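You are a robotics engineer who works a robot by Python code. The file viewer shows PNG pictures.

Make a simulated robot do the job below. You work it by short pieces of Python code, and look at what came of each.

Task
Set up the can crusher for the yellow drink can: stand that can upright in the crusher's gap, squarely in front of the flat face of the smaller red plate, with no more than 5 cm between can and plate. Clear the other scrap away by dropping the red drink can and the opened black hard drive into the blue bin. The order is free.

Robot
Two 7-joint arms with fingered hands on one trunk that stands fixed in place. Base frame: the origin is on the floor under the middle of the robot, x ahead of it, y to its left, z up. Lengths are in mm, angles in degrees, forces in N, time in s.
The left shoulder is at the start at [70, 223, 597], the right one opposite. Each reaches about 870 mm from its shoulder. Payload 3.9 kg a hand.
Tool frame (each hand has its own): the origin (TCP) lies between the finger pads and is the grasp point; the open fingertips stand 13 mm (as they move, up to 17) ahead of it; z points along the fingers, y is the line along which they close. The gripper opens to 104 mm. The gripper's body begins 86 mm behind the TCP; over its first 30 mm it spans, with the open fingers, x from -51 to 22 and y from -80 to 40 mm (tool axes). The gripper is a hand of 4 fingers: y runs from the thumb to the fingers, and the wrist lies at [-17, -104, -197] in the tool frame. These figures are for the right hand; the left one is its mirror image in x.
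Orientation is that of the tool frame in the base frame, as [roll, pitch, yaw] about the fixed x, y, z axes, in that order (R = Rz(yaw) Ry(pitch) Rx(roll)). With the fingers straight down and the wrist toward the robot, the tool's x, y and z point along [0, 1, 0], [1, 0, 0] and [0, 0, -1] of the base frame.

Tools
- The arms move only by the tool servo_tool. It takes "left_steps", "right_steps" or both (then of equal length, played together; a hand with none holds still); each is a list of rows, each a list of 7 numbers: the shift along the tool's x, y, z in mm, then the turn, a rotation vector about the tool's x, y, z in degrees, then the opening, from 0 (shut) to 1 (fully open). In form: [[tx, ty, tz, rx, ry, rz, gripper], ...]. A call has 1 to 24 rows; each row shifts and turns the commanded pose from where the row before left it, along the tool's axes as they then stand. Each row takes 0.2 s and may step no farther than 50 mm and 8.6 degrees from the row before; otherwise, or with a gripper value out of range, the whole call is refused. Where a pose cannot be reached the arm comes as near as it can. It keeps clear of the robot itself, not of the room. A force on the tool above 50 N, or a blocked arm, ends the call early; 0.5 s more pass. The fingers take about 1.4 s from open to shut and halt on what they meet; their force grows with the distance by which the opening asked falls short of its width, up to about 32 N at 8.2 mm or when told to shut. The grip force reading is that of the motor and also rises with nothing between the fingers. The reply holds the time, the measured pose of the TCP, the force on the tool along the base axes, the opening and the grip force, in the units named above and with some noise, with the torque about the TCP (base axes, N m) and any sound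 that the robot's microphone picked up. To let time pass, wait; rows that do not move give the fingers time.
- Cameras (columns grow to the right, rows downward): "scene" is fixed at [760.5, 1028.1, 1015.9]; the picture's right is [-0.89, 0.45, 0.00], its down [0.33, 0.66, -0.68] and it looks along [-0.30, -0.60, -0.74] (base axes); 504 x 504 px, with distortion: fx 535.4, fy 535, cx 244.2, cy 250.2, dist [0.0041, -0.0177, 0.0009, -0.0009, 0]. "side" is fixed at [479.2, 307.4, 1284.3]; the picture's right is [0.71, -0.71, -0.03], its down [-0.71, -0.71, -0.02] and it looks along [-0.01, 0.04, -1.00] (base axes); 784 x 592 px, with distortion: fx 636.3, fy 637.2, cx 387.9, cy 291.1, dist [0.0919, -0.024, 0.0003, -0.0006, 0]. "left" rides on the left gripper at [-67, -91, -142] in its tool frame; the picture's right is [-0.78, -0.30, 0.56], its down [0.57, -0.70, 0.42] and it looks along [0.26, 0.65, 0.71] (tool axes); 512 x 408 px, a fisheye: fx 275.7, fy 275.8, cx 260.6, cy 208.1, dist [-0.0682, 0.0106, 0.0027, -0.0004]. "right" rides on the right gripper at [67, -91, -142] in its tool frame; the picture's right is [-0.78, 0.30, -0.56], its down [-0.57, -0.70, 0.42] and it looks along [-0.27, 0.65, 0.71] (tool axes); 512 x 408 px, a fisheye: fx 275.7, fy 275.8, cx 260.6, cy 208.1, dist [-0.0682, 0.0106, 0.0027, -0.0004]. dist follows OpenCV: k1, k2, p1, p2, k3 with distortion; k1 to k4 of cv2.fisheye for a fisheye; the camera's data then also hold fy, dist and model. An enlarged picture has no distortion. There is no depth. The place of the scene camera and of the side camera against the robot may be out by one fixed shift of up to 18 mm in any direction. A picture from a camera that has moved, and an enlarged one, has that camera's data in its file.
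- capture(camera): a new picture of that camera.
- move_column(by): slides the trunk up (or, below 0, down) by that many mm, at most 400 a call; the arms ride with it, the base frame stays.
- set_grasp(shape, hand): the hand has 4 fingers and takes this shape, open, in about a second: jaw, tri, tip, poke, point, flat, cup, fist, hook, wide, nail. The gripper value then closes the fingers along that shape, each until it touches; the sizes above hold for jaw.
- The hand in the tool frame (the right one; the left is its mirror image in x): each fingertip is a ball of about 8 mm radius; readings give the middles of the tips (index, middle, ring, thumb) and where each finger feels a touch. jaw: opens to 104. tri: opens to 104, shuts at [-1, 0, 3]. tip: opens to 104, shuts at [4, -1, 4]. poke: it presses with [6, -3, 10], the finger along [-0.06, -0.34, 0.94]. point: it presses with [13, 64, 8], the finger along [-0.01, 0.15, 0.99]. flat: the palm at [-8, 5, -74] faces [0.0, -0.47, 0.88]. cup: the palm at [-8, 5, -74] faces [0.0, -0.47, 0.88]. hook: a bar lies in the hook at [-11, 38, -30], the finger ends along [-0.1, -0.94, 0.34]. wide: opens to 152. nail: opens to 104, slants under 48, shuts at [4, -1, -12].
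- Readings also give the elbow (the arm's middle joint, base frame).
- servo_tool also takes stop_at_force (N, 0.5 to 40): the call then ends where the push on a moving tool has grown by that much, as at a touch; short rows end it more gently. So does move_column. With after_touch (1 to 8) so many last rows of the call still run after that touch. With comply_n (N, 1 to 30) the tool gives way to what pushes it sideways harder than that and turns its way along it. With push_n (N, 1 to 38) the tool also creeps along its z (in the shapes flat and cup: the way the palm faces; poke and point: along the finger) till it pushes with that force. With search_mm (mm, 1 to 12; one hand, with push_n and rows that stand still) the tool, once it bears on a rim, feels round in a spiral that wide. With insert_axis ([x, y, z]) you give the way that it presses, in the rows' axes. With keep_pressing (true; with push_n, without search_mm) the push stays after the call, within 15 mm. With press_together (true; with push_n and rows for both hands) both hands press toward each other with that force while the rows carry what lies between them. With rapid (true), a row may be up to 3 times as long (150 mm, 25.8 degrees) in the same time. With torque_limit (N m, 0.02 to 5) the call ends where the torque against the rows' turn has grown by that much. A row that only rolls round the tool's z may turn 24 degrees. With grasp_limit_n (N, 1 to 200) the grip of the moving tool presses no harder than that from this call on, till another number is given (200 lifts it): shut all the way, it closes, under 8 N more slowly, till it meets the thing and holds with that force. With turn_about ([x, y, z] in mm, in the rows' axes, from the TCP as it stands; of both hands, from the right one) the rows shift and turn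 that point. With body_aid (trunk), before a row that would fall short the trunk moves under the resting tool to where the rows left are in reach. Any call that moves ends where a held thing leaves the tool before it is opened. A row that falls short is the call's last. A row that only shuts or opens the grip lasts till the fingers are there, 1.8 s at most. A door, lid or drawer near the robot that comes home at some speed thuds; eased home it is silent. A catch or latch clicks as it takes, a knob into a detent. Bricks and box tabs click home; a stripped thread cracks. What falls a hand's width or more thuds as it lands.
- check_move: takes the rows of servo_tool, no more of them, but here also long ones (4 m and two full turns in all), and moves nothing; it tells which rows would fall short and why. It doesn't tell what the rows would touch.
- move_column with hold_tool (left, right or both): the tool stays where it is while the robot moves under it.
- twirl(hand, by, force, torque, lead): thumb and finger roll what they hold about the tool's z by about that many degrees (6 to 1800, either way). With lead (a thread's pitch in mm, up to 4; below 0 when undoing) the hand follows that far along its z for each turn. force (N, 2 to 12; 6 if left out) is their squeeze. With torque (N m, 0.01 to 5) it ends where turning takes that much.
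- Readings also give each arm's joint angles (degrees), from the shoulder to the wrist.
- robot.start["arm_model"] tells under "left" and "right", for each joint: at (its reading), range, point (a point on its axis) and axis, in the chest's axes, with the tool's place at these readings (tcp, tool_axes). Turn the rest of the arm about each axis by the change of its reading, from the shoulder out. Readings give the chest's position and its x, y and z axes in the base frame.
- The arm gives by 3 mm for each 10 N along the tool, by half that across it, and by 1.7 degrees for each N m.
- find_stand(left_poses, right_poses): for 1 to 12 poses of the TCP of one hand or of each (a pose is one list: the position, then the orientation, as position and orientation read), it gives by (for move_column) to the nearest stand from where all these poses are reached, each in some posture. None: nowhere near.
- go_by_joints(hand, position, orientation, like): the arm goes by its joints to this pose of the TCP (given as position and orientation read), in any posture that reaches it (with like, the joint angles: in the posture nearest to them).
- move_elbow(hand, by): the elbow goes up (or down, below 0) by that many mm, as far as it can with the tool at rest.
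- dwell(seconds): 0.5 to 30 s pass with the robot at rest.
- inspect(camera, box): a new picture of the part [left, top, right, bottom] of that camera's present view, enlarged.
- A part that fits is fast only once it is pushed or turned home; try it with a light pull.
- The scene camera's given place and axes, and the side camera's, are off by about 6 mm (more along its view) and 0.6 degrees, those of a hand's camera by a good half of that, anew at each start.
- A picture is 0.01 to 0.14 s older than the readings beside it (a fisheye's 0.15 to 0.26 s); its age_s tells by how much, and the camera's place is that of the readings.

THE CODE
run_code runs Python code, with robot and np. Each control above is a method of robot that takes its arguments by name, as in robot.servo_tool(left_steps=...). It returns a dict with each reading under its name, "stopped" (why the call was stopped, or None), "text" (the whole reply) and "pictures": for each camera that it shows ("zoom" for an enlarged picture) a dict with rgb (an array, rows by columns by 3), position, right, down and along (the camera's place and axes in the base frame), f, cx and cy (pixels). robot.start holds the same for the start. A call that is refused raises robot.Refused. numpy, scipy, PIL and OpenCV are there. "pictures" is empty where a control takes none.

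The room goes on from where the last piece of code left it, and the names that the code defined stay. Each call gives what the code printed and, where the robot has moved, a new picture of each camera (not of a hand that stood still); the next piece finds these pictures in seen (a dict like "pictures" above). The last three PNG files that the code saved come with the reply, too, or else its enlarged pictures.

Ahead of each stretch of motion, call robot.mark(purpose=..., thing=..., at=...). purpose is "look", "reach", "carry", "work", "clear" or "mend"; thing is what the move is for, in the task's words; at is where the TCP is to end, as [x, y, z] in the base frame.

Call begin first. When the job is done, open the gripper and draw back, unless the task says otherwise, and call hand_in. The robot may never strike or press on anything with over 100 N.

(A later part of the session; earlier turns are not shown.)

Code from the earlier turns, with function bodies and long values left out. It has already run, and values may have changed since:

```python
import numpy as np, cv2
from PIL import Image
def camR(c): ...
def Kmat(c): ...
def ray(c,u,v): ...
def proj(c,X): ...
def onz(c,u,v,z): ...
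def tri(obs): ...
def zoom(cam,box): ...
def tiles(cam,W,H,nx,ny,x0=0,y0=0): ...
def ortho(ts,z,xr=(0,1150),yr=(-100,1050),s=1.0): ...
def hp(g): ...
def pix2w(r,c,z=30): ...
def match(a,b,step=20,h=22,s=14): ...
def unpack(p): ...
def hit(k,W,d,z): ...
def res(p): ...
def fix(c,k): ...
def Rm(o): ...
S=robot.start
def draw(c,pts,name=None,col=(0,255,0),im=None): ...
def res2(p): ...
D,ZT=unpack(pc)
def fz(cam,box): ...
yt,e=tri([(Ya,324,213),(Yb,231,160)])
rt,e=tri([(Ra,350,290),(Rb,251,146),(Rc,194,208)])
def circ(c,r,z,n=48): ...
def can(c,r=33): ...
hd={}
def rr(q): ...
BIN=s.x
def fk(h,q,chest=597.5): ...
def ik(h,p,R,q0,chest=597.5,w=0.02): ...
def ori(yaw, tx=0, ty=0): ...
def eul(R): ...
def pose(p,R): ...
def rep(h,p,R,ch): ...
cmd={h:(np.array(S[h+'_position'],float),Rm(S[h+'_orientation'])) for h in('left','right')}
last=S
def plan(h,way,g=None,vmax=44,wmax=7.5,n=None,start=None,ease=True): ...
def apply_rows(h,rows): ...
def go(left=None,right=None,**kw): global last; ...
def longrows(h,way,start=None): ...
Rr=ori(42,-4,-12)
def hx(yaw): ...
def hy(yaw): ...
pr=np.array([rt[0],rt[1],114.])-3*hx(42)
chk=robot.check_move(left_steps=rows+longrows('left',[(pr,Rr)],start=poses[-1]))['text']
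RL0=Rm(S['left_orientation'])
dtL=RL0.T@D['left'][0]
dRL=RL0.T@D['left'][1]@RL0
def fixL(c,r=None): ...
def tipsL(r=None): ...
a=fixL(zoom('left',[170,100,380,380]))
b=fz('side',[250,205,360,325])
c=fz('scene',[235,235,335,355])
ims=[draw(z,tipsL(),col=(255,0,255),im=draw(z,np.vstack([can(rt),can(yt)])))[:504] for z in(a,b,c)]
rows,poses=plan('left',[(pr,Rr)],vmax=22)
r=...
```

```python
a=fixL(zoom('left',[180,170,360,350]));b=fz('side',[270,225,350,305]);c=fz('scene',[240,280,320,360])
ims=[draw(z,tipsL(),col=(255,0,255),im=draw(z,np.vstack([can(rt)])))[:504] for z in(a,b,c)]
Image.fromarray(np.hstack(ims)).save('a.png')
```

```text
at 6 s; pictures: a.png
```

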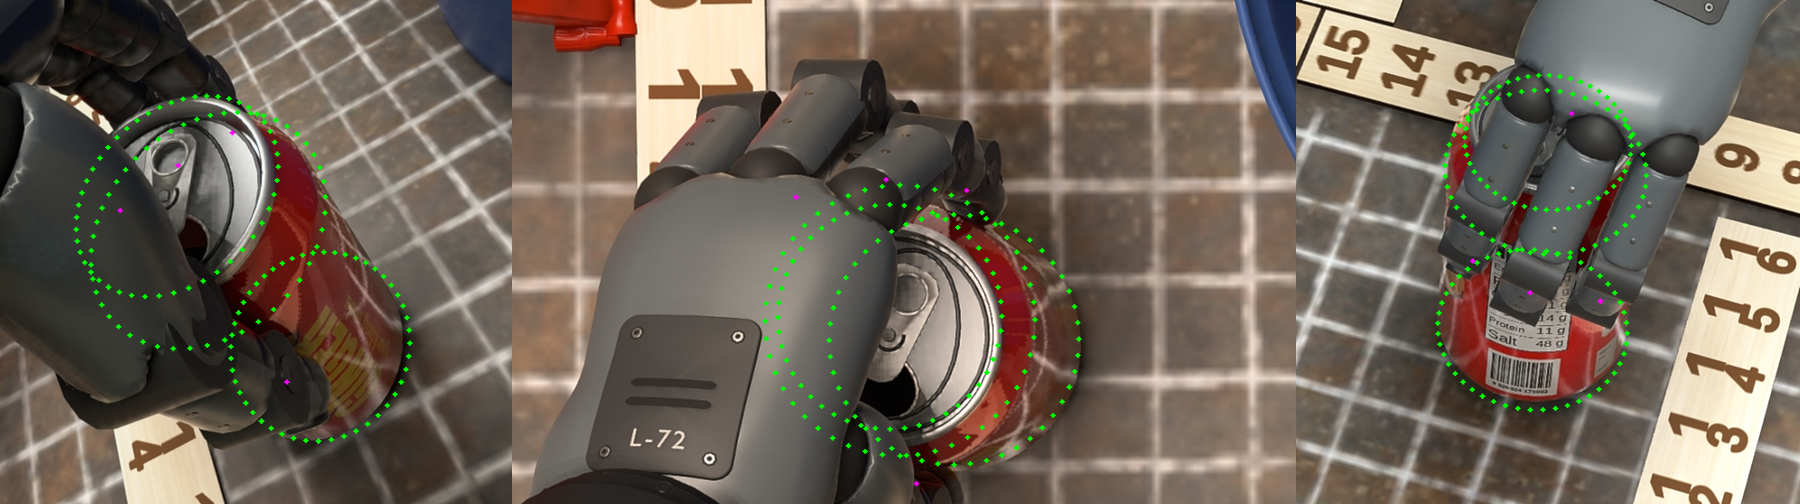

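```python
# rough sphere model of the left hand (tool frame): x,y,z,r
def hand_sph(op=104):
    h=op/2+8
    s=[(x,h,2,11) for x in(-12,11,35)]+[(x,min(h+4,64),-28,13) for x in(-12,11,35)]+[(x,min(h+2,58),-50,14) for x in(-12,11,36)]+[(x,25,-88,16) for x in(-12,11,36)]
    s+=[(0,-h,1,11),(0,-h+4,-28,14),(0,-45,-60,20),(0,-30,-90,22),(15,-10,-105,36),(15,-40,-122,40),(17,-62,-140,44),(17,-104,-197,68),(-67,-91,-142,28),(-45,-85,-150,20),(-70,-115,-170,25)]
    return np.array(s,float)
def d_bin(P):
    r=np.hypot(P[:,0]-BIN[0],P[:,1]-BIN[1]);a=np.array([94,25.]);b=np.array([117,292.]);Q=np.c_[r,P[:,2]]
    t=np.clip((Q-a)@(b-a)/((b-a)@(b-a)),0,1);return np.linalg.norm(Q-a-t[:,None]*(b-a),axis=1)-4
def clear(poses,load=None,op=104,df=d_bin,q0=None,show=True,chest=597.5):
    q=np.array(last['left_joint angles']) if q0 is None else q0;out=[]
    for p,R in poses:
        H=hand_sph(op);d1=df(H[:,:3]@R.T+p)-H[:,3]
        d2=df(load@R.T+p).min() if load is not None else 999
        q,e,_=ik('left',p,R,q,chest);J=fk('left',q,chest)[2]
        fa=np.linspace(J[3],J[5],12);d3=(df(fa)-55).min()
        out.append((d1.min(),d2,d3))
        if show: print(p.round(0),'hand %.0f(%d) load %.0f forearm %.0f'%(d1.min(),d1.argmin(),d2,d3),q.round(0),'%.1f'%e,J[3].round(0))
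    return np.min(out,0).round(0)
def totool(P,pR): return (P-pR[0])@pR[1]
canpts=totool(np.vstack([circ(rt,33,z,16) for z in(25,60,100,145)]),cmd['left'])
Rb_=ori(24,12,-3)
pb=np.array([BIN[0]+8,BIN[1]+3,215.])
way=[(pr+[0,0,120],Rr),([440,470,385],ori(36,0,-9)),([520,436,432],ori(30,4,-6)),([600,402,390],ori(25,9,-4)),(pb+[0,0,70],Rb_),(pb,Rb_)]
rows,poses=plan('left',way);print(len(rows))
print(clear(poses,canpts,60));print(clear(poses[-1:],None,90))
print(robot.check_move(left_steps=rows)['text'])
```

```text
17
[408. 484. 135.] hand 81(0) load 83 forearm 160 [-24.  13.  14. 110.   6. -49.  36.] 0.0 [-29. 292. 332.]
[408. 484. 177.] hand 77(0) load 80 forearm 168 [-25.  15.  15. 117.   8. -56.  37.] 0.0 [-33. 300. 336.]
[408. 484. 219.] hand 74(0) load 76 forearm 184 [-25.  17.  17. 122.  11. -62.  37.] 0.0 [-32. 311. 339.]
[409. 483. 261.] hand 69(0) load 71 forearm 204 [-23.  20.  19. 128.  14. -69.  38.] 0.0 [-27. 325. 342.]
[414. 481. 303.] hand 61(0) load 66 forearm 226 [-20.  24.  21. 131.  18. -77.  38.] 0.0 [-11. 346. 346.]
[424. 477. 343.] hand 68(0) load 58 forearm 249 [-16.  28.  24. 133.  23. -86.  38.] 0.0 [ 15. 371. 353.]
[438. 471. 382.] hand 86(0) load 46 forearm 270 [ -9.  34.  25. 132.  28. -94.  38.] 0.0 [ 50. 395. 364.]
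[466. 459. 411.] hand 104(0) load 32 forearm 270 [  -1.   39.   22.  128.   31. -100.   39.] 0.0 [ 93. 414. 380.]
[501. 444. 429.] hand 116(2) load 40 forearm 258 [   8.   43.   17.  123.   33. -103.   40.] 0.0 [136. 424. 397.]
[539. 428. 429.] hand 114(2) load 46 forearm 238 [  16.   44.   11.  115.   34. -103.   40.] 0.0 [173. 423. 411.]
[575. 412. 413.] hand 107(2) load 43 forearm 214 [  22.   44.    4.  108.   33. -100.   39.] 0.0 [201. 415. 419.]
[602. 401. 385.] hand 88(2) load 46 forearm 191 [ 26.  42.  -1. 100.  32. -97.  37.] 0.0 [219. 405. 422.]
[614. 398. 345.] hand 59(2) load 52 forearm 165 [ 26.  41.  -4.  95.  31. -93.  36.] 0.0 [222. 398. 417.]
[620. 397. 303.] hand 42(5) load 53 forearm 137 [ 25.  39.  -6.  90.  30. -88.  36.] 0.0 [219. 391. 409.]
[621. 397. 261.] hand 31(8) load 50 forearm 106 [ 23.  37.  -8.  87.  28. -82.  35.] 0.0 [212. 386. 399.]
[621. 397. 230.] hand 28(8) load 47 forearm 83 [ 22.  36.  -9.  84.  27. -78.  35.] 0.0 [208. 381. 392.]
[621. 397. 215.] hand 26(8) load 46 forearm 70 [ 22.  36. -10.  82.  27. -76.  35.] 0.0 [206. 378. 389.]
[26. 32. 70.]
[621. 397. 215.] hand 14(8) load 999 forearm 65 [ 23.  23.   3.  80.  15. -80.  25.] 0.0 [217. 328. 366.]
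[ 14. 999.  65.]
every row is in reach
left fingertips at the last pose, as now bent (base frame): [[653.0, 401.0, 206.0], [647.0, 421.0, 205.0], [633.0, 438.0, 209.0], [583.0, 381.0, 222.0]]
at 6 s; pictures: scene, side
```

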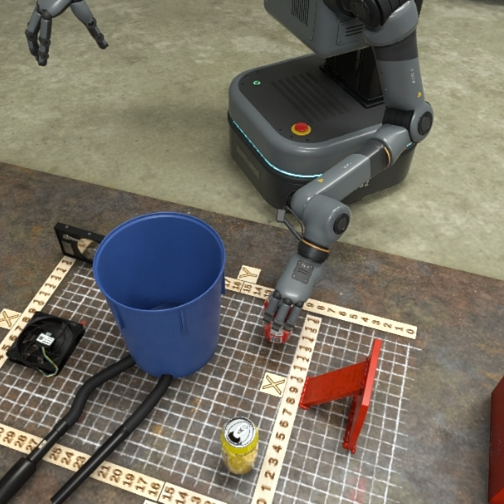

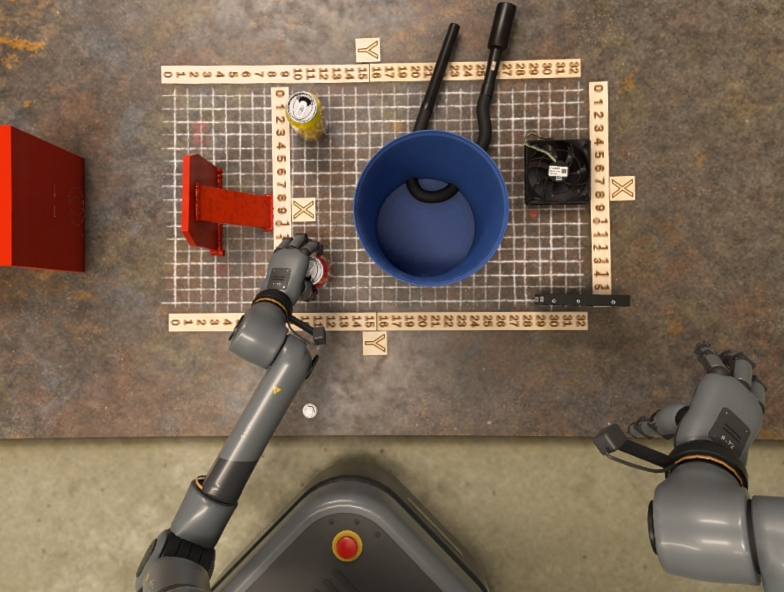

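```python
pb=np.array([615,389,215.])
way=[(pr+[0,0,120],Rr),([438,470,385],ori(36,0,-9)),([518,434,434],ori(30,4,-6)),([597,397,390],ori(25,9,-4)),(pb+[0,0,70],Rb_),(pb,Rb_)]
rows,poses=plan('left',way)
c1=clear(poses,canpts,60,show=False);c2=clear(poses[-1:],None,86);print(c1,c2)
if c1.min()>20 and c2.min()>15:
    robot.mark(purpose='carry',thing='red drink can',at=[float(v) for v in pb])
    r=go(rows)
```

```text
[615. 389. 215.] hand 25(8) load 999 forearm 65 [ 22.  22.   2.  82.  14. -80.  26.] 0.0 [211. 325. 362.]
[36. 34. 70.] [ 25. 999.  65.]
time: 9.9
left_position: [614.5, 390.1, 216.2]
left_orientation: [-168.0, 3.0, 114.0]
left_force: [-0.7, 0.2, 0.1]
left_torque: [0.0, 0.0, 0.01]
left_opening: 54.4
left_grip_force: 9.8
left_shape: jaw
left_fingertips: [[-9.2, 31.9, 3.9], [10.7, 34.6, 4.7], [31.8, 26.5, 0.1], [-0.2, -39.9, 3.5]]
left_touch: [[-8.0, 26.8, 3.6], [10.4, 29.3, 4.2], -, [0.4, -34.0, 2.4]]
left_joint angles: [20.2, 37.1, -11.6, 85.0, 27.5, -76.2, 37.5]
left_elbow: [200.1, 385.8, 391.7]
right_position: [626.1, 33.8, 527.3]
right_orientation: [-180.0, 0.1, 90.0]
right_force: [0.2, -0.2, 0.2]
right_torque: [-0.01, 0.0, -0.01]
right_opening: 103.8
right_grip_force: 0.2
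right_shape: jaw
right_fingertips: [[11.5, 59.2, 2.8], [-11.2, 60.0, 3.8], [-34.9, 59.0, 0.2], [0.3, -60.1, 0.8]]
right_joint angles: [97.1, 40.1, -68.5, 77.2, -110.4, 80.8, -121.6]
right_elbow: [365.4, -286.4, 690.0]
left joints allow a turn about the tool's z of: [90.0, -90.0]
trunk travel left (down, up): [-50.0, 890.0]
chest position: [0.2, 0.4, 597.2]
chest axes: [[1.0, 0.0001, -0.0002], [-0.0001, 1.0, -0.0001], [0.0002, 0.0001, 1.0]]
left cmd [615. 389. 215.] [-168.    3.  114.]
at 10 s; pictures: scene, left, side
```

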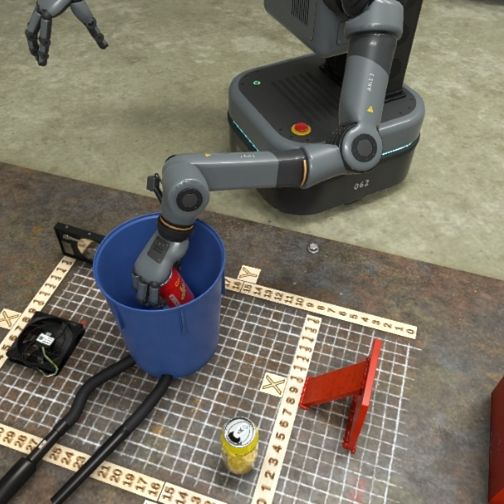

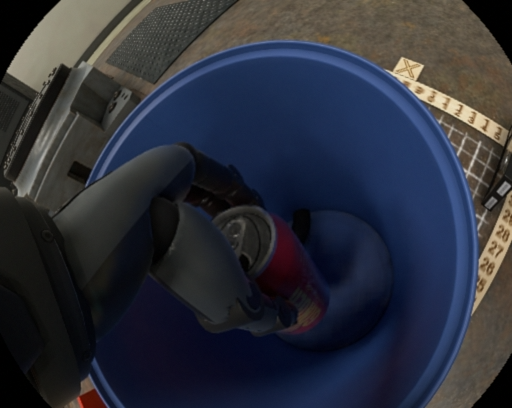

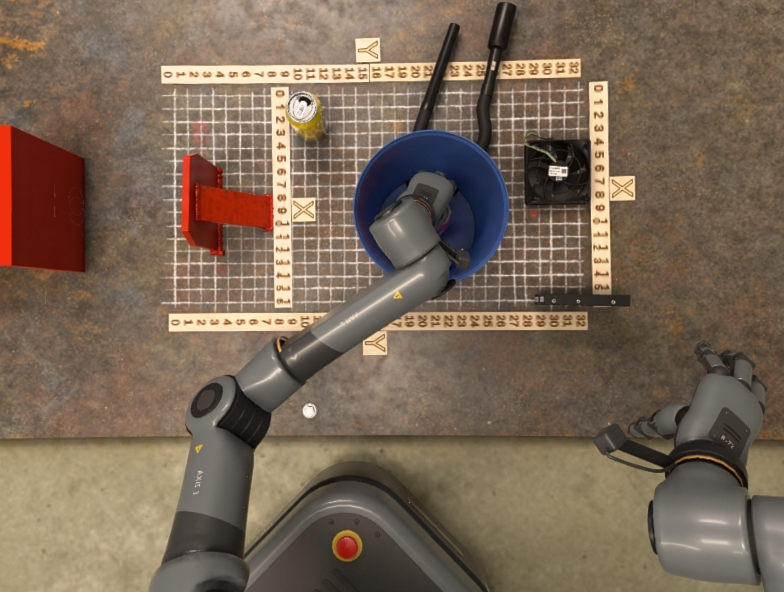

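```python
robot.mark(purpose='clear',thing='red drink can',at=[float(v) for v in pb])
r=go([[0,0,0,0,0,0,0.8]])
hc=np.mean([v[0] for v in hd.values()],0);ax=(hd['RF'][0]+hd['RN'][0]-hd['LF'][0]-hd['LN'][0]);print(hc,ax,np.degrees(np.arctan2(ax[1],ax[0]))+90)
YH=43.5
Rh=ori(YH,0,-22);ph=np.array([hc[0],hc[1],100.])-1*hx(YH)
way=[(pb+[0,-3,95],Rb_),([630,335,368],ori(28,9,-7)),([672,215,340],ori(36,4,-15)),(ph+[-4,10,140],ori(YH-1,0,-21)),(ph+[0,0,65],Rh)]
rows,poses=plan('left',way,g=0.62);print(len(rows))
print(clear(poses,None,83))
rowsR,posesR=plan('right',[([570,-170,527.5],cmd['right'][1])],n=8)
rowsR+= [[0,0,0,0,0,0,1.0]]*(len(rows)-len(rowsR))
print(robot.check_move(left_steps=rows+longrows('left',[(ph,Rh)],start=poses[-1]),right_steps=rowsR+[[0,0,0,0,0,0,1.0]])['text'])
```

```text
time: 11.4
left_position: [614.5, 390.1, 216.7]
left_orientation: [-168.0, 3.0, 114.0]
left_force: [0.0, -0.4, -0.8]
left_mean force: [-0.07, -0.1, -0.18]
left_torque: [0.01, -0.02, -0.01]
left_opening: 83.6
left_grip_force: 0.1
left_shape: jaw
left_fingertips: [[-10.7, 49.4, 3.8], [11.5, 48.9, 4.4], [34.2, 49.5, 0.5], [-0.2, -51.8, 2.9]]
left_joint angles: [20.2, 37.2, -11.6, 85.1, 27.5, -76.2, 37.6]
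left_elbow: [200.1, 385.8, 391.7]
right_position: [626.1, 33.8, 527.3]
right_orientation: [-180.0, 0.1, 90.0]
right_force: [1.0, -0.4, 1.1]
right_mean force: [-0.09, -0.12, 0.05]
right_torque: [0.01, 0.03, 0.02]
right_opening: 103.8
right_grip_force: 0.0
right_shape: jaw
right_fingertips: [[11.5, 59.2, 2.8], [-11.2, 60.0, 3.8], [-34.9, 59.0, 0.2], [0.3, -60.1, 0.8]]
right_joint angles: [97.1, 40.1, -68.5, 77.2, -110.4, 80.8, -121.6]
right_elbow: [365.4, -286.4, 690.0]
left joints allow a turn about the tool's z of: [90.0, -90.0]
trunk travel left (down, up): [-50.0, 890.0]
chest position: [0.2, 0.4, 597.2]
chest axes: [[1.0, 0.0, -0.0002], [0.0, 1.0, -0.0001], [0.0002, 0.0001, 1.0]]
left cmd [615. 389. 215.] [-168.    3.  114.]
[713.075  96.    127.625] [ 200.7 -211.2    9.1] 43.53975376720686
14
[615. 389. 237.] hand 28(8) load 999 forearm 89 [ 21.  38. -11.  87.  28. -79.  38.] 0.0 [202. 388. 394.]
[615. 388. 280.] hand 35(5) load 999 forearm 122 [ 23.  40.  -9.  91.  30. -85.  38.] 0.0 [209. 394. 404.]
[616. 383. 322.] hand 52(2) load 999 forearm 151 [ 25.  41.  -7.  94.  32. -90.  39.] 0.0 [219. 398. 414.]
[623. 358. 356.] hand 61(0) load 999 forearm 168 [ 28.  40.  -7.  97.  31. -94.  43.] 0.0 [231. 391. 417.]
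[635. 320. 367.] hand 57(0) load 999 forearm 168 [ 29.  36.  -9.  99.  27. -94.  50.] 0.0 [240. 375. 412.]
[649. 280. 360.] hand 44(1) load 999 forearm 160 [ 30.  32. -13.  99.  22. -92.  57.] 0.0 [247. 356. 403.]
[663. 241. 349.] hand 28(2) load 999 forearm 154 [ 31.  28. -17.  97.  16. -90.  63.] 0.0 [253. 336. 395.]
[676. 203. 335.] hand 36(2) load 999 forearm 150 [ 32.  24. -21.  94.  11. -87.  70.] 0.0 [258. 314. 389.]
[688. 167. 314.] hand 60(5) load 999 forearm 147 [ 33.  20. -25.  90.   5. -83.  76.] 0.0 [262. 293. 384.]
[699. 135. 287.] hand 78(8) load 999 forearm 146 [ 34.  17. -29.  84.   0. -79.  83.] 0.0 [264. 273. 381.]
[708. 110. 253.] hand 97(11) load 999 forearm 143 [ 35.  13. -32.  76.  -4. -73.  89.] 0.0 [265. 254. 378.]
[712.  99. 212.] hand 104(11) load 999 forearm 136 [ 34.  11. -35.  69.  -7. -67.  94.] 0.0 [264. 243. 375.]
[714.  96. 180.] hand 110(11) load 999 forearm 129 [ 35.  10. -36.  63.  -9. -62.  98.] 0.0 [263. 235. 374.]
[714.  95. 165.] hand 112(11) load 999 forearm 126 [ 35.   9. -37.  60. -10. -60.  99.] 0.0 [263. 232. 374.]
[ 28. 999.  89.]
every row is in reach
left fingertips at the last pose, as now bent (base frame): [[757.0, 121.0, 102.0], [743.0, 136.0, 94.0], [727.0, 152.0, 89.0], [677.0, 60.0, 99.0]]
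right fingertips at the last pose, as now bent (base frame): [[627.0, -158.0, 524.0], [628.0, -181.0, 523.0], [628.0, -205.0, 527.0], [508.0, -170.0, 526.0]]
at 11 s; pictures: scene, left, side
```

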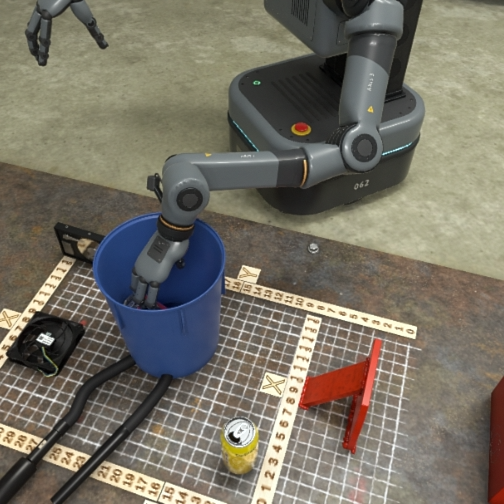

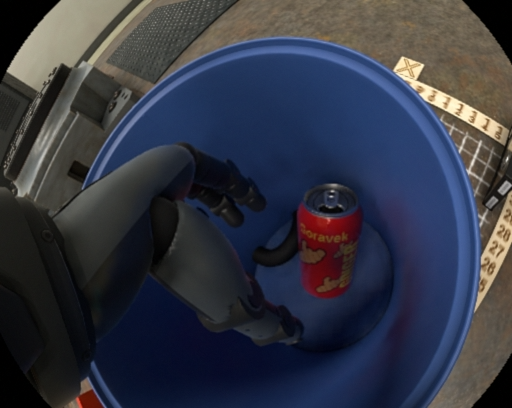

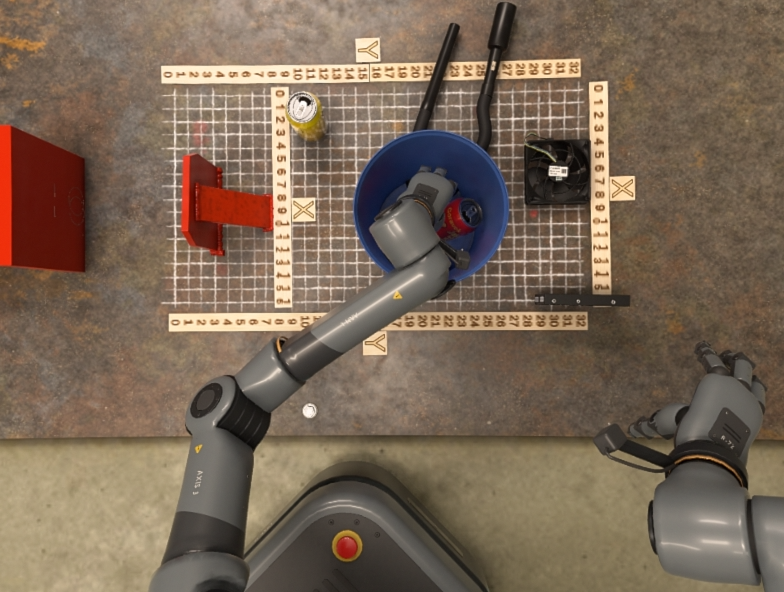

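```python
robot.mark(purpose='reach',thing='opened black hard drive',at=[float(v) for v in ph])
r=go(rows,rowsR)
hb=np.array([v[0] for v in hd.values()]);hb=np.vstack([hb,hb-[0,0,101]+[3,-3,0]])
a=fixL(zoom('left',[170,120,410,380]));b=fz('side',[510,240,650,360]);c=fz('scene',[30,160,150,290])
ims=[draw(z,tipsL(),col=(255,0,255),im=draw(z,hb))[:504] for z in(a,b,c)]
Image.fromarray(np.hstack(ims)).save('a.png')
```

```text
time: 14.8
left_position: [713.1, 96.8, 165.6]
left_orientation: [179.9, 21.8, 133.6]
left_force: [0.1, 0.4, 0.7]
left_torque: [-0.01, -0.01, 0.01]
left_opening: 66.1
left_grip_force: 0.1
left_shape: jaw
left_fingertips: [[-10.1, 40.8, 4.0], [10.6, 39.9, 4.3], [33.1, 40.9, 0.2], [0.2, -41.1, 3.2]]
left_joint angles: [35.5, 11.8, -40.6, 61.1, -6.7, -60.5, 101.4]
left_elbow: [267.0, 241.5, 376.5]
right_position: [568.7, -170.4, 527.0]
right_orientation: [-180.0, 0.1, 90.0]
right_force: [-0.3, 1.0, 0.0]
right_torque: [-0.01, 0.02, 0.02]
right_opening: 103.8
right_grip_force: 0.0
right_shape: jaw
right_fingertips: [[11.5, 59.2, 2.8], [-11.2, 60.0, 3.8], [-34.5, 59.0, 0.1], [0.3, -60.1, 0.8]]
right_joint angles: [84.2, 79.5, -62.7, 105.3, -100.9, 74.3, -132.1]
right_elbow: [250.7, -452.2, 688.0]
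left joints allow a turn about the tool's z of: [120.0, -50.0]
right joints allow a turn about the tool's z of: [330.0, -30.0]
trunk travel left (down, up): [-50.0, 890.0]
chest position: [0.2, 0.3, 597.4]
chest axes: [[1.0, 0.0001, -0.0002], [-0.0001, 1.0, 0.0001], [0.0002, -0.0001, 1.0]]
left cmd [713.8  95.3 165. ] [180.   22.  133.5]
right cmd [ 570.  -170.   527.5] [1.8e+02 1.0e-01 9.0e+01]
at 15 s; pictures: scene, right, left, side, a.png
```

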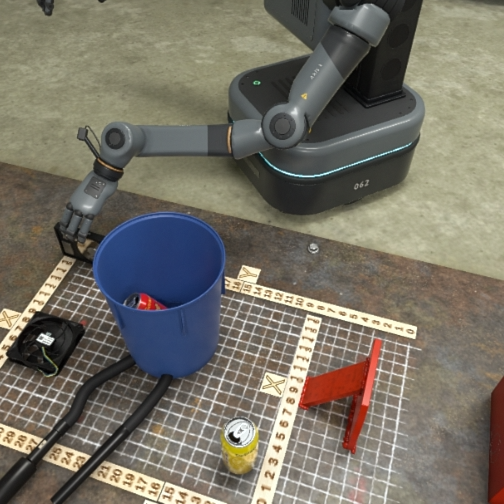

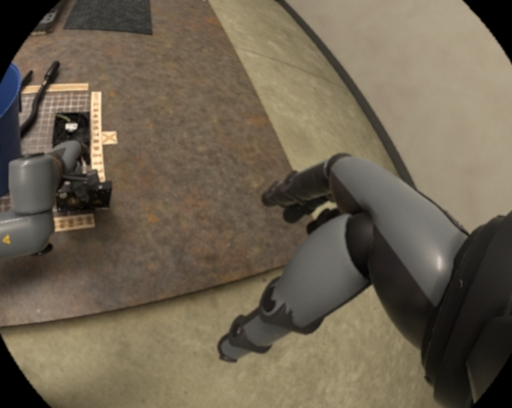

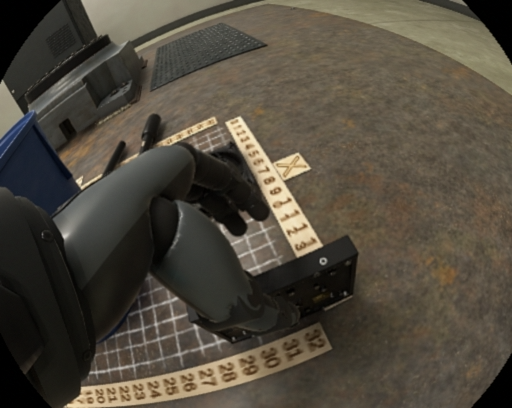

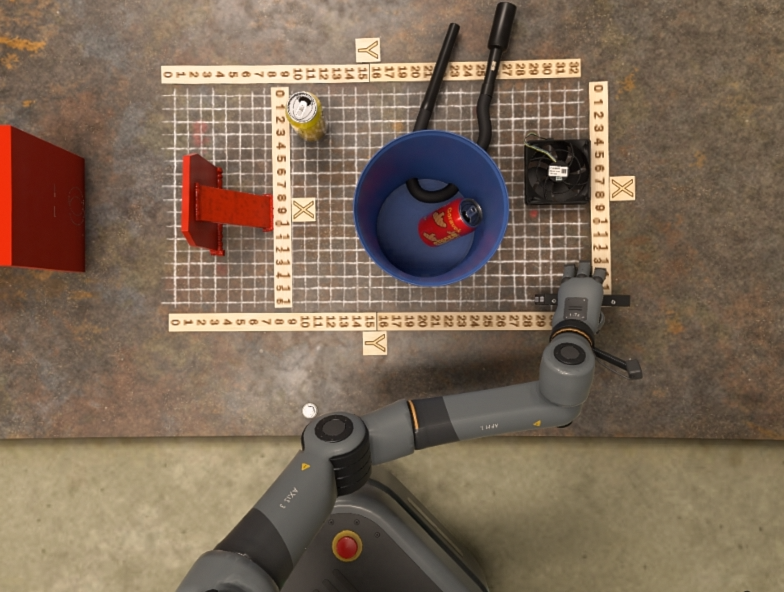

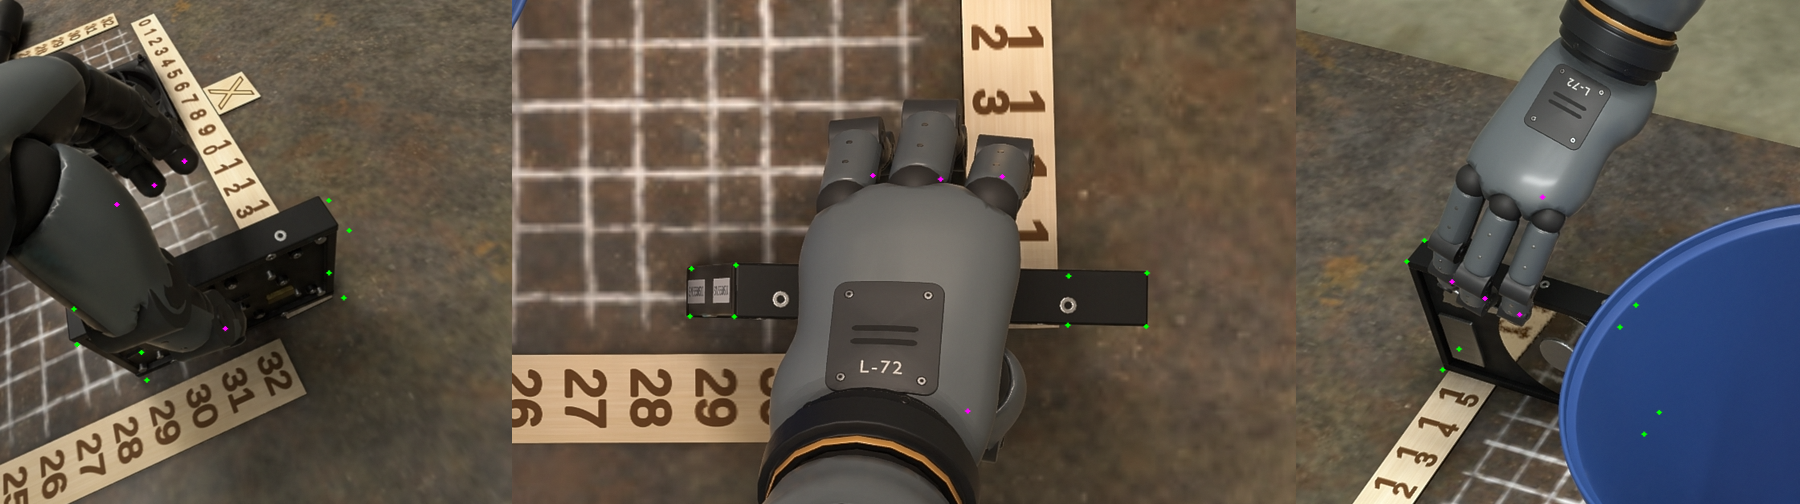

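```python
ph=ph+1.5*hx(YH)-1*hy(YH)
rows,poses=plan('left',[(ph,Rh)],vmax=22)
r=go(rows)
if not r['stopped'] and np.linalg.norm(r['left_force'])<4:
    r=go([[0,0,0,0,0,0,0.0]],grasp_limit_n=28)
a=fixL(zoom('left',[150,120,410,400]));b=fz('side',[510,240,650,360]);c=fz('scene',[30,160,150,290])
ims=[draw(z,tipsL(),col=(255,0,255),im=draw(z,hb))[:504] for z in(a,b,c)]
Image.fromarray(np.hstack(ims)).save('a.png')
```

```text
time: 16.2
left_position: [711.1, 95.8, 101.3]
left_orientation: [179.9, 21.7, 133.7]
left_force: [-0.7, 0.4, 0.2]
left_torque: [-0.01, 0.0, -0.02]
left_opening: 66.1
left_grip_force: 0.0
left_shape: jaw
left_fingertips: [[-10.1, 40.8, 4.0], [10.6, 39.9, 4.3], [33.1, 40.9, 0.2], [0.2, -41.1, 3.2]]
left_joint angles: [38.3, 9.3, -47.7, 45.8, -7.2, -49.7, 110.3]
left_elbow: [276.3, 226.1, 383.4]
right_position: [568.7, -170.4, 527.0]
right_orientation: [-180.0, 0.1, 90.0]
right_force: [0.4, -0.4, 0.6]
right_torque: [-0.01, -0.02, 0.03]
right_opening: 103.8
right_grip_force: 0.1
right_shape: jaw
right_fingertips: [[11.5, 59.2, 2.8], [-11.2, 60.0, 3.8], [-34.5, 59.0, 0.1], [0.3, -60.1, 0.8]]
right_joint angles: [84.2, 79.5, -62.7, 105.3, -100.9, 74.3, -132.1]
right_elbow: [247.1, -451.9, 683.6]
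left joints allow a turn about the tool's z of: [90.0, -30.0]
trunk travel left (down, up): [-50.0, 890.0]
chest position: [0.2, 0.3, 597.1]
chest axes: [[1.0, 0.0, -0.0002], [0.0, 1.0, 0.0001], [0.0002, -0.0001, 1.0]]
left cmd [712.   95.7 100. ] [180.   22.  133.5]
time: 18.9
left_position: [711.1, 95.8, 101.1]
left_orientation: [179.9, 21.7, 133.7]
left_force: [0.0, 0.7, 0.1]
left_mean force: [0.01, 0.31, 0.14]
left_torque: [0.02, -0.02, 0.03]
left_opening: 10.0
left_grip_force: 27.6
left_shape: jaw
left_fingertips: [[-8.1, 13.4, 4.6], [11.7, 12.7, 4.0], [30.6, 12.0, 0.1], [0.1, -16.6, 3.0]]
left_touch: [[-8.0, 7.8, 4.2], [11.0, 7.6, 4.1], [30.1, 6.0, 0.4], [-0.4, -12.7, 3.2]]
left_joint angles: [38.3, 9.3, -47.8, 45.7, -7.3, -49.6, 110.4]
left_elbow: [276.3, 226.1, 383.4]
right_position: [568.8, -170.4, 526.9]
right_orientation: [-180.0, 0.1, 90.0]
right_force: [0.6, 1.1, -0.3]
right_mean force: [-0.02, -0.01, 0.08]
right_torque: [0.0, -0.02, 0.0]
right_opening: 103.8
right_grip_force: 0.0
right_shape: jaw
right_fingertips: [[11.5, 59.2, 2.8], [-11.2, 60.0, 3.8], [-34.5, 59.0, 0.1], [0.3, -60.1, 0.8]]
right_joint angles: [84.3, 79.5, -62.7, 105.2, -100.9, 74.3, -132.1]
right_elbow: [247.1, -451.9, 683.6]
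left joints allow a turn about the tool's z of: [90.0, -30.0]
trunk travel left (down, up): [-50.0, 890.0]
chest position: [0.3, 0.3, 597.1]
chest axes: [[1.0, 0.0001, -0.0003], [-0.0001, 1.0, 0.0001], [0.0003, -0.0001, 1.0]]
left cmd [712.   95.7 100. ] [180.   22.  133.5]
at 19 s; pictures: scene, left, side, a.png
```

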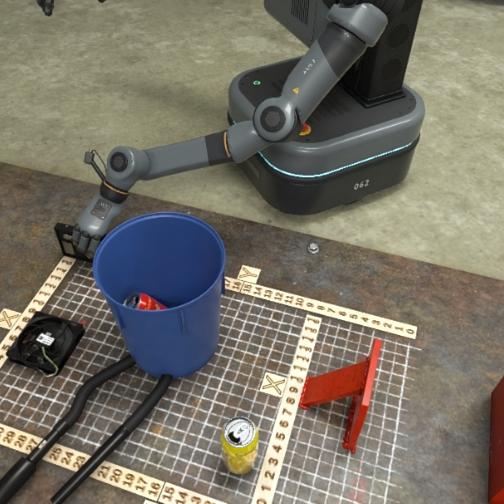

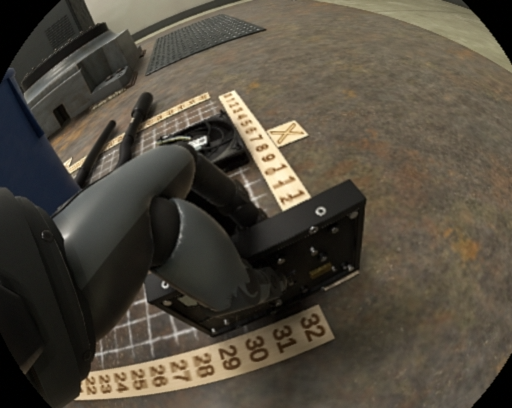

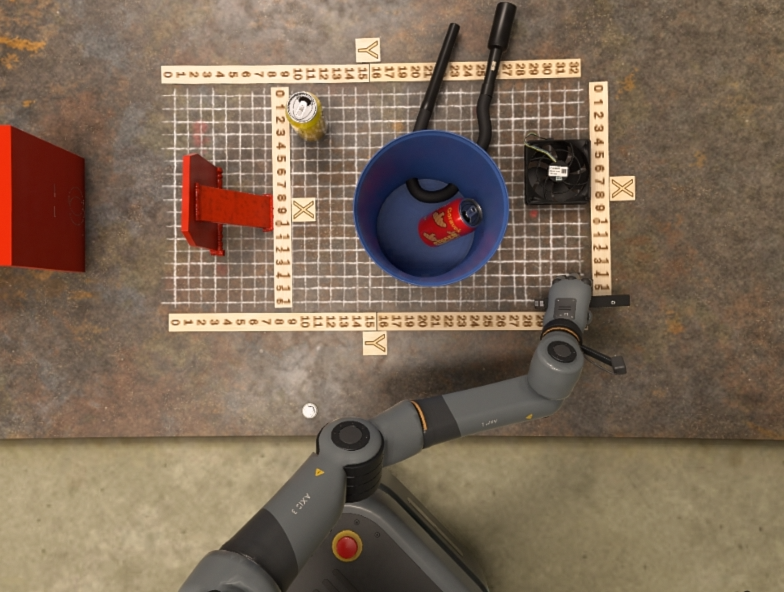

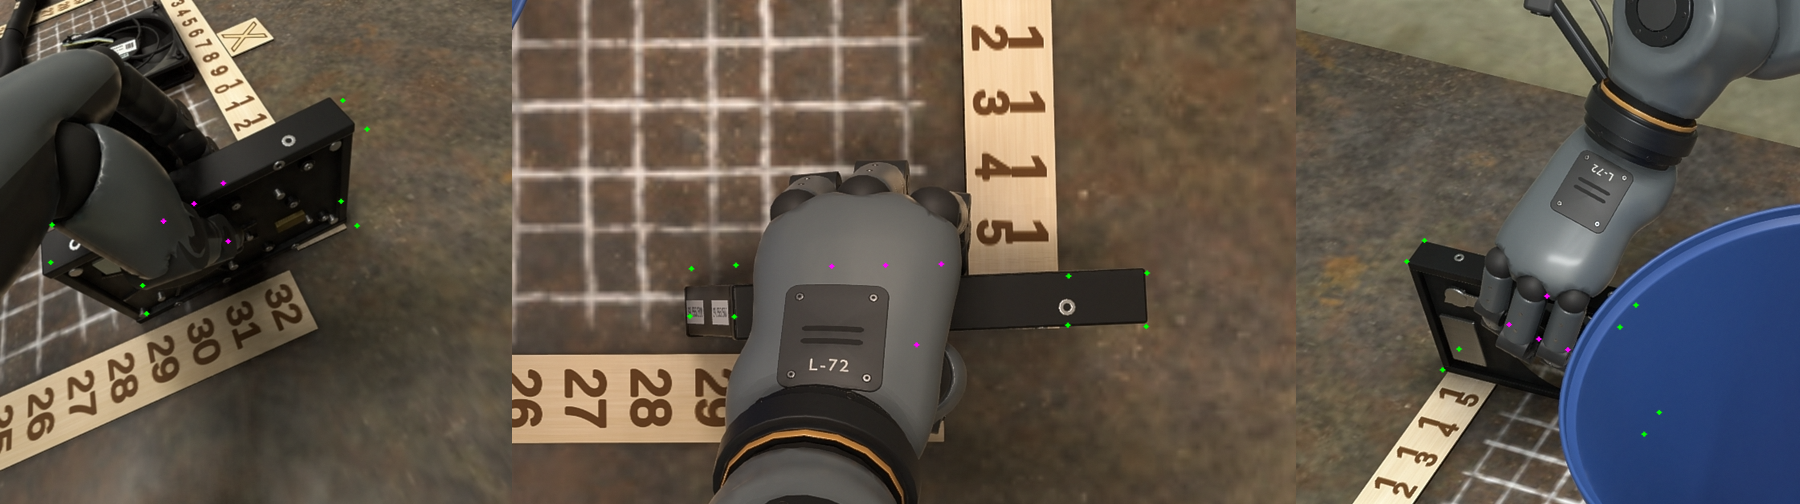

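```python
a=fz('side',[380,165,510,275]);b=fz('scene',[110,270,200,330])
Image.fromarray(np.hstack([a['rgb'][:504],b['rgb']])).save('a.png');Ba,Bb=a,b
```

```text
at 19 s; pictures: a.png
```

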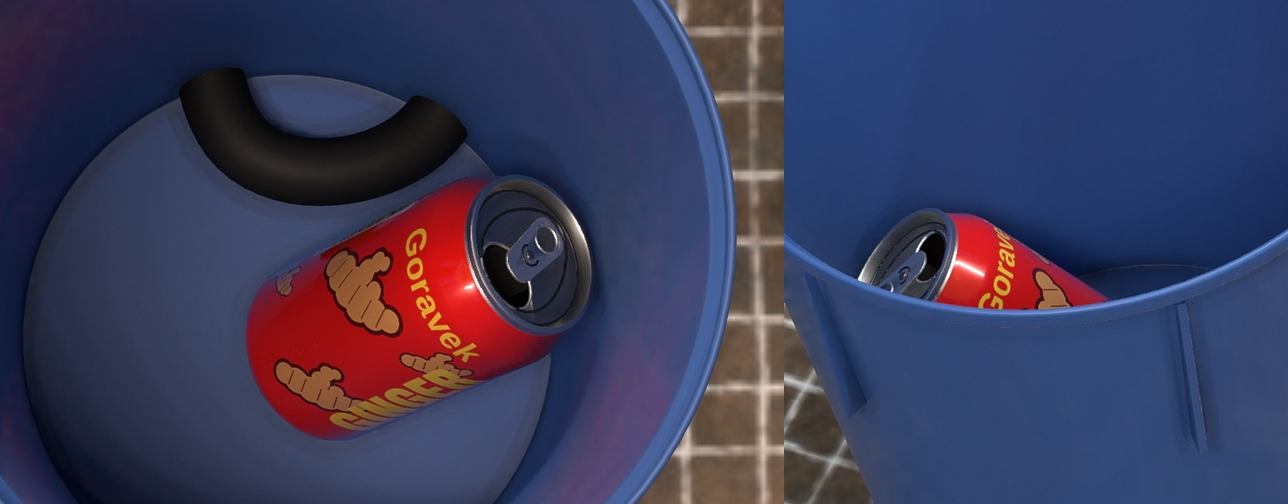

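```python
ct,e=tri([(Ba,529,256),(Bb,120,275)]);cb=onz(Ba,312,355,46);print(ct,e,cb,np.linalg.norm(ct-cb))
def d_can(P):
    t=np.clip((P-cb)@(ct-cb)/((ct-cb)@(ct-cb)),0,1);return np.linalg.norm(P-cb-t[:,None]*(ct-cb),axis=1)-35
pts=np.array([hc+2*hx(YH)-2*hy(YH)+a*hx(YH)+b*hy(YH)+[0,0,c] for a in np.linspace(-75,75,7) for b in(-13,13) for c in(2,-50,-103)])
hddpts=totool(pts,(np.array(last['left_position']),Rm(last['left_orientation'])))
from scipy.optimize import minimize
def score(v,yaw,z,ty):
    p=np.array([v[0],v[1],z]);R=ori(yaw,np.clip(v[2],0,14),ty);H=hand_sph(55);L=hddpts@R.T+p
    return (d_bin(H[:,:3]@R.T+p)-H[:,3]).min(),d_bin(L).min(),d_can(L).min(),L[:,2].min()
for yaw in(-15,0,15,30):
    for z in(230,210,190):
        for ty in(-22,-14):
            s=minimize(lambda v:-min(score(v,yaw,z,ty)[:3]),[605,395,8],method='Nelder-Mead')
            print(yaw,z,ty,s.x.round(0),np.round(score(s.x,yaw,z,ty)))
```

```text
[678.  350.5 138.1] [0.2, 0.2] [614.55828511 383.13446585  46.        ] 116.50008390286455
-15 230 -22 [615. 393.   4.] [ 24.  24.  25. 152.]
-15 230 -14 [615. 386.   8.] [ 35.  22.  27. 144.]
-15 210 -22 [618. 388.  11.] [ 19.  19.  19. 132.]
-15 210 -14 [609. 386.   8.] [ 32.  20.  20. 124.]
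-15 190 -22 [614. 385.  14.] [ 11.  11.  11. 111.]
-15 190 -14 [601. 388.   9.] [ 16.  16.  16. 104.]
0 230 -22 [614. 394.   6.] [ 24.  24.  24. 152.]
0 230 -14 [616. 386.   8.] [ 35.  22.  22. 144.]
0 210 -22 [616. 393.  12.] [ 17.  20.  17. 132.]
0 210 -14 [606. 385.   8.] [ 30.  19.  19. 124.]
0 190 -22 [613. 385.  14.] [  9.   9.  11. 111.]
0 190 -14 [606. 386.  14.] [ 25.  15.  15. 104.]
15 230 -22 [612. 394.  10.] [ 22.  22.  22. 152.]
15 230 -14 [615. 385.  13.] [ 34.  21.  22. 144.]
15 210 -22 [609. 386.   8.] [ 13.  13.  13. 132.]
15 210 -14 [603. 382.   8.] [ 26.  17.  17. 124.]
15 190 -22 [612. 389.  14.] [  6.  11.   6. 111.]
15 190 -14 [599. 382.  10.] [ 13.  12.  12. 104.]
30 230 -22 [609. 393.  14.] [ 20.  18.  18. 151.]
30 230 -14 [604. 379.   9.] [ 41.  17.  17. 144.]
30 210 -22 [602. 389.  14.] [ 14.  14.  15. 131.]
30 210 -14 [606. 381.  14.] [ 35.  13.  13. 124.]
30 190 -22 [606. 366.   9.] [ -0.  -0.   6. 112.]
30 190 -14 [597. 377.  10.] [  9.   9.   9. 104.]
at 19 s; pictures: none, as the robot has not moved
```

```python
Rd=ori(3,8,-16);pd=np.array([608,387,215.])
way=[(ph+[-3,3,90],Rh),([690,135,320],ori(36,2,-21)),([660,225,412],ori(24,4,-19)),([625,335,418],ori(10,7,-17)),(pd+[2,-4,135],ori(4,8,-16)),(pd+[0,0,60],Rd),(pd,Rd)]
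rows,poses=plan('left',way,vmax=40);print(len(rows))
c1=clear(poses,hddpts,20);c2=clear(poses[-1:],None,50);print(c1,c2,d_can(hddpts@Rd.T+pd).min())
chk=robot.check_move(left_steps=rows)['text'];print(chk)
```

```text
19
[712.  96. 120.] hand 115(11) load 132 forearm 118 [ 37.  11. -47.  51.  -6. -53. 108.] 0.0 [272. 235. 381.]
[710.  97. 160.] hand 110(11) load 127 forearm 120 [ 36.  14. -44.  61.  -4. -60. 104.] 0.0 [269. 251. 381.]
[708.  99. 200.] hand 104(11) load 120 forearm 128 [ 36.  16. -42.  70.  -3. -66. 101.] 0.0 [269. 263. 382.]
[704. 106. 239.] hand 95(11) load 109 forearm 135 [ 36.  19. -40.  77.   1. -71.  96.] 0.0 [269. 278. 386.]
[698. 117. 277.] hand 95(11) load 95 forearm 142 [ 35.  22. -37.  85.   5. -75.  91.] 0.0 [270. 294. 391.]
[691. 132. 313.] hand 97(8) load 77 forearm 150 [ 36.  25. -34.  91.  10. -79.  85.] 0.0 [270. 311. 398.]
[684. 151. 348.] hand 94(2) load 58 forearm 160 [ 36.  29. -30.  96.  16. -82.  79.] 0.0 [271. 328. 407.]
[676. 174. 379.] hand 90(2) load 32 forearm 170 [ 36.  32. -26. 100.  22. -85.  74.] 0.0 [270. 346. 417.]
[667. 204. 404.] hand 93(2) load 34 forearm 180 [ 35.  36. -21. 103.  29. -87.  67.] 0.0 [265. 365. 426.]
[655. 240. 414.] hand 93(2) load 43 forearm 188 [ 33.  40. -15. 104.  36. -87.  58.] 0.0 [253. 385. 432.]
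[643. 278. 416.] hand 99(2) load 43 forearm 195 [ 31.  44. -10. 104.  43. -87.  49.] 0.0 [239. 403. 437.]
[631. 316. 418.] hand 112(1) load 41 forearm 202 [ 29.  47.  -5. 102.  50. -87.  40.] 0.0 [228. 418. 444.]
[620. 352. 409.] hand 116(0) load 31 forearm 206 [ 27.  49.  -1. 100.  56. -87.  31.] 0.0 [217. 429. 448.]
[613. 375. 377.] hand 102(0) load 24 forearm 191 [ 24.  49.  -0.  97.  58. -84.  24.] 0.0 [204. 432. 441.]
[609. 384. 339.] hand 81(2) load 29 forearm 166 [ 21.  48.  -1.  95.  57. -80.  19.] 0.0 [193. 430. 431.]
[608. 387. 299.] hand 64(5) load 27 forearm 135 [ 19.  46.  -2.  92.  56. -76.  16.] 0.0 [186. 425. 420.]
[608. 387. 259.] hand 48(11) load 23 forearm 101 [ 17.  44.  -4.  89.  55. -71.  14.] 0.0 [181. 418. 410.]
[608. 387. 229.] hand 37(11) load 21 forearm 73 [ 17.  43.  -5.  86.  54. -68.  12.] 0.0 [180. 412. 403.]
[608. 387. 215.] hand 29(18) load 20 forearm 60 [ 17.  42.  -6.  84.  54. -66.  11.] 0.0 [180. 409. 400.]
[608. 387. 215.] hand 29(18) load 999 forearm 61 [ 17.  49. -13.  85.  59. -61.  15.] 0.0 [177. 430. 421.]
[29. 20. 60.] [ 29. 999.  61.] 20.119164886176414
every row is in reach
left fingertips at the last pose, as now bent (base frame): [[620.0, 379.0, 213.0], [619.0, 397.0, 208.0], [618.0, 417.0, 207.0], [590.0, 387.0, 216.0]]
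at 19 s; pictures: scene, side
```

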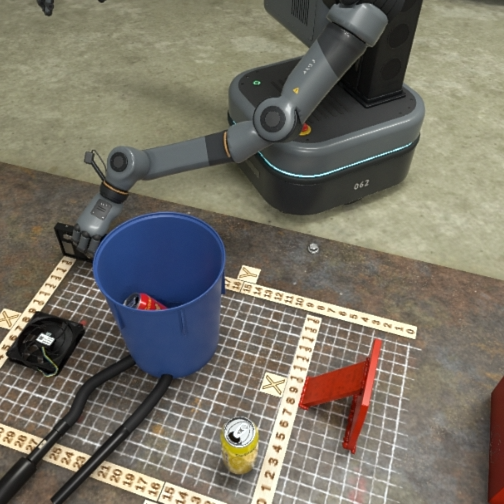

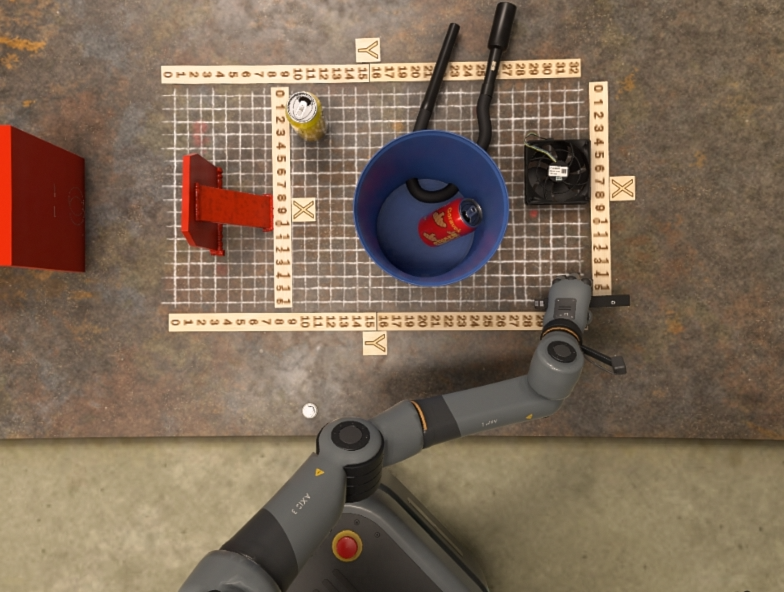

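```python
way=[(ph+[-3,3,90],Rh),([690,135,322],ori(36,2,-21)),([660,225,414],ori(24,4,-19)),([628,325,422],ori(11,7,-17)),(pd+[1,-3,185],Rd)]
rows,poses=plan('left',way,vmax=40);print(len(rows))
c1=clear(poses,hddpts,20,show=False);print(c1)
if c1.min()>22:
    robot.mark(purpose='carry',thing='opened black hard drive',at=[float(v) for v in pd])
    r=go(rows)
    W=hddpts@Rm(last['left_orientation']).T+last['left_position']
    a=fixL(zoom('left',[100,100,440,400]));b=fz('side',[340,110,530,300]);c=fz('scene',[70,70,250,250])
    Image.fromarray(np.hstack([draw(z,W)[:504] for z in(a,b,c)])).save('a.png')
```

```text
15
[ 91.  33. 118.]
time: 23.0
left_position: [607.0, 384.6, 402.7]
left_orientation: [-171.8, 15.8, 93.3]
left_force: [-0.8, -0.2, -3.5]
left_torque: [-0.01, -0.06, 0.02]
left_opening: 9.0
left_grip_force: 28.2
left_shape: jaw
left_fingertips: [[-8.1, 13.4, 4.6], [11.2, 11.8, 4.0], [29.8, 10.8, 0.1], [-1.2, -17.8, 3.4]]
left_touch: [[-8.6, 7.9, 4.5], [11.3, 6.3, 4.3], [30.1, 5.8, -0.4], [0.4, -11.9, 3.7]]
left_joint angles: [25.2, 52.2, 1.0, 96.6, 61.6, -86.3, 21.9]
left_elbow: [206.6, 439.7, 455.9]
right_position: [568.9, -170.3, 526.8]
right_orientation: [-180.0, 0.1, 90.0]
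right_force: [-0.1, 0.4, 0.3]
right_torque: [-0.01, -0.02, -0.03]
right_opening: 103.8
right_grip_force: 0.0
right_shape: jaw
right_fingertips: [[11.5, 59.2, 2.8], [-11.2, 60.0, 3.8], [-34.5, 59.0, 0.1], [0.3, -60.1, 0.8]]
right_joint angles: [84.3, 79.5, -62.7, 105.2, -100.9, 74.4, -132.1]
right_elbow: [247.1, -451.9, 683.6]
left joints allow a turn about the tool's z of: [90.0, -140.0]
trunk travel left (down, up): [-50.0, 890.0]
chest position: [-0.5, 0.5, 596.7]
chest axes: [[1.0, -0.0001, -0.0006], [0.0001, 1.0, -0.0003], [0.0006, 0.0003, 1.0]]
left cmd [609. 384. 400.] [-172.   16.   93.]
at 23 s; pictures: scene, left, side, a.png
```

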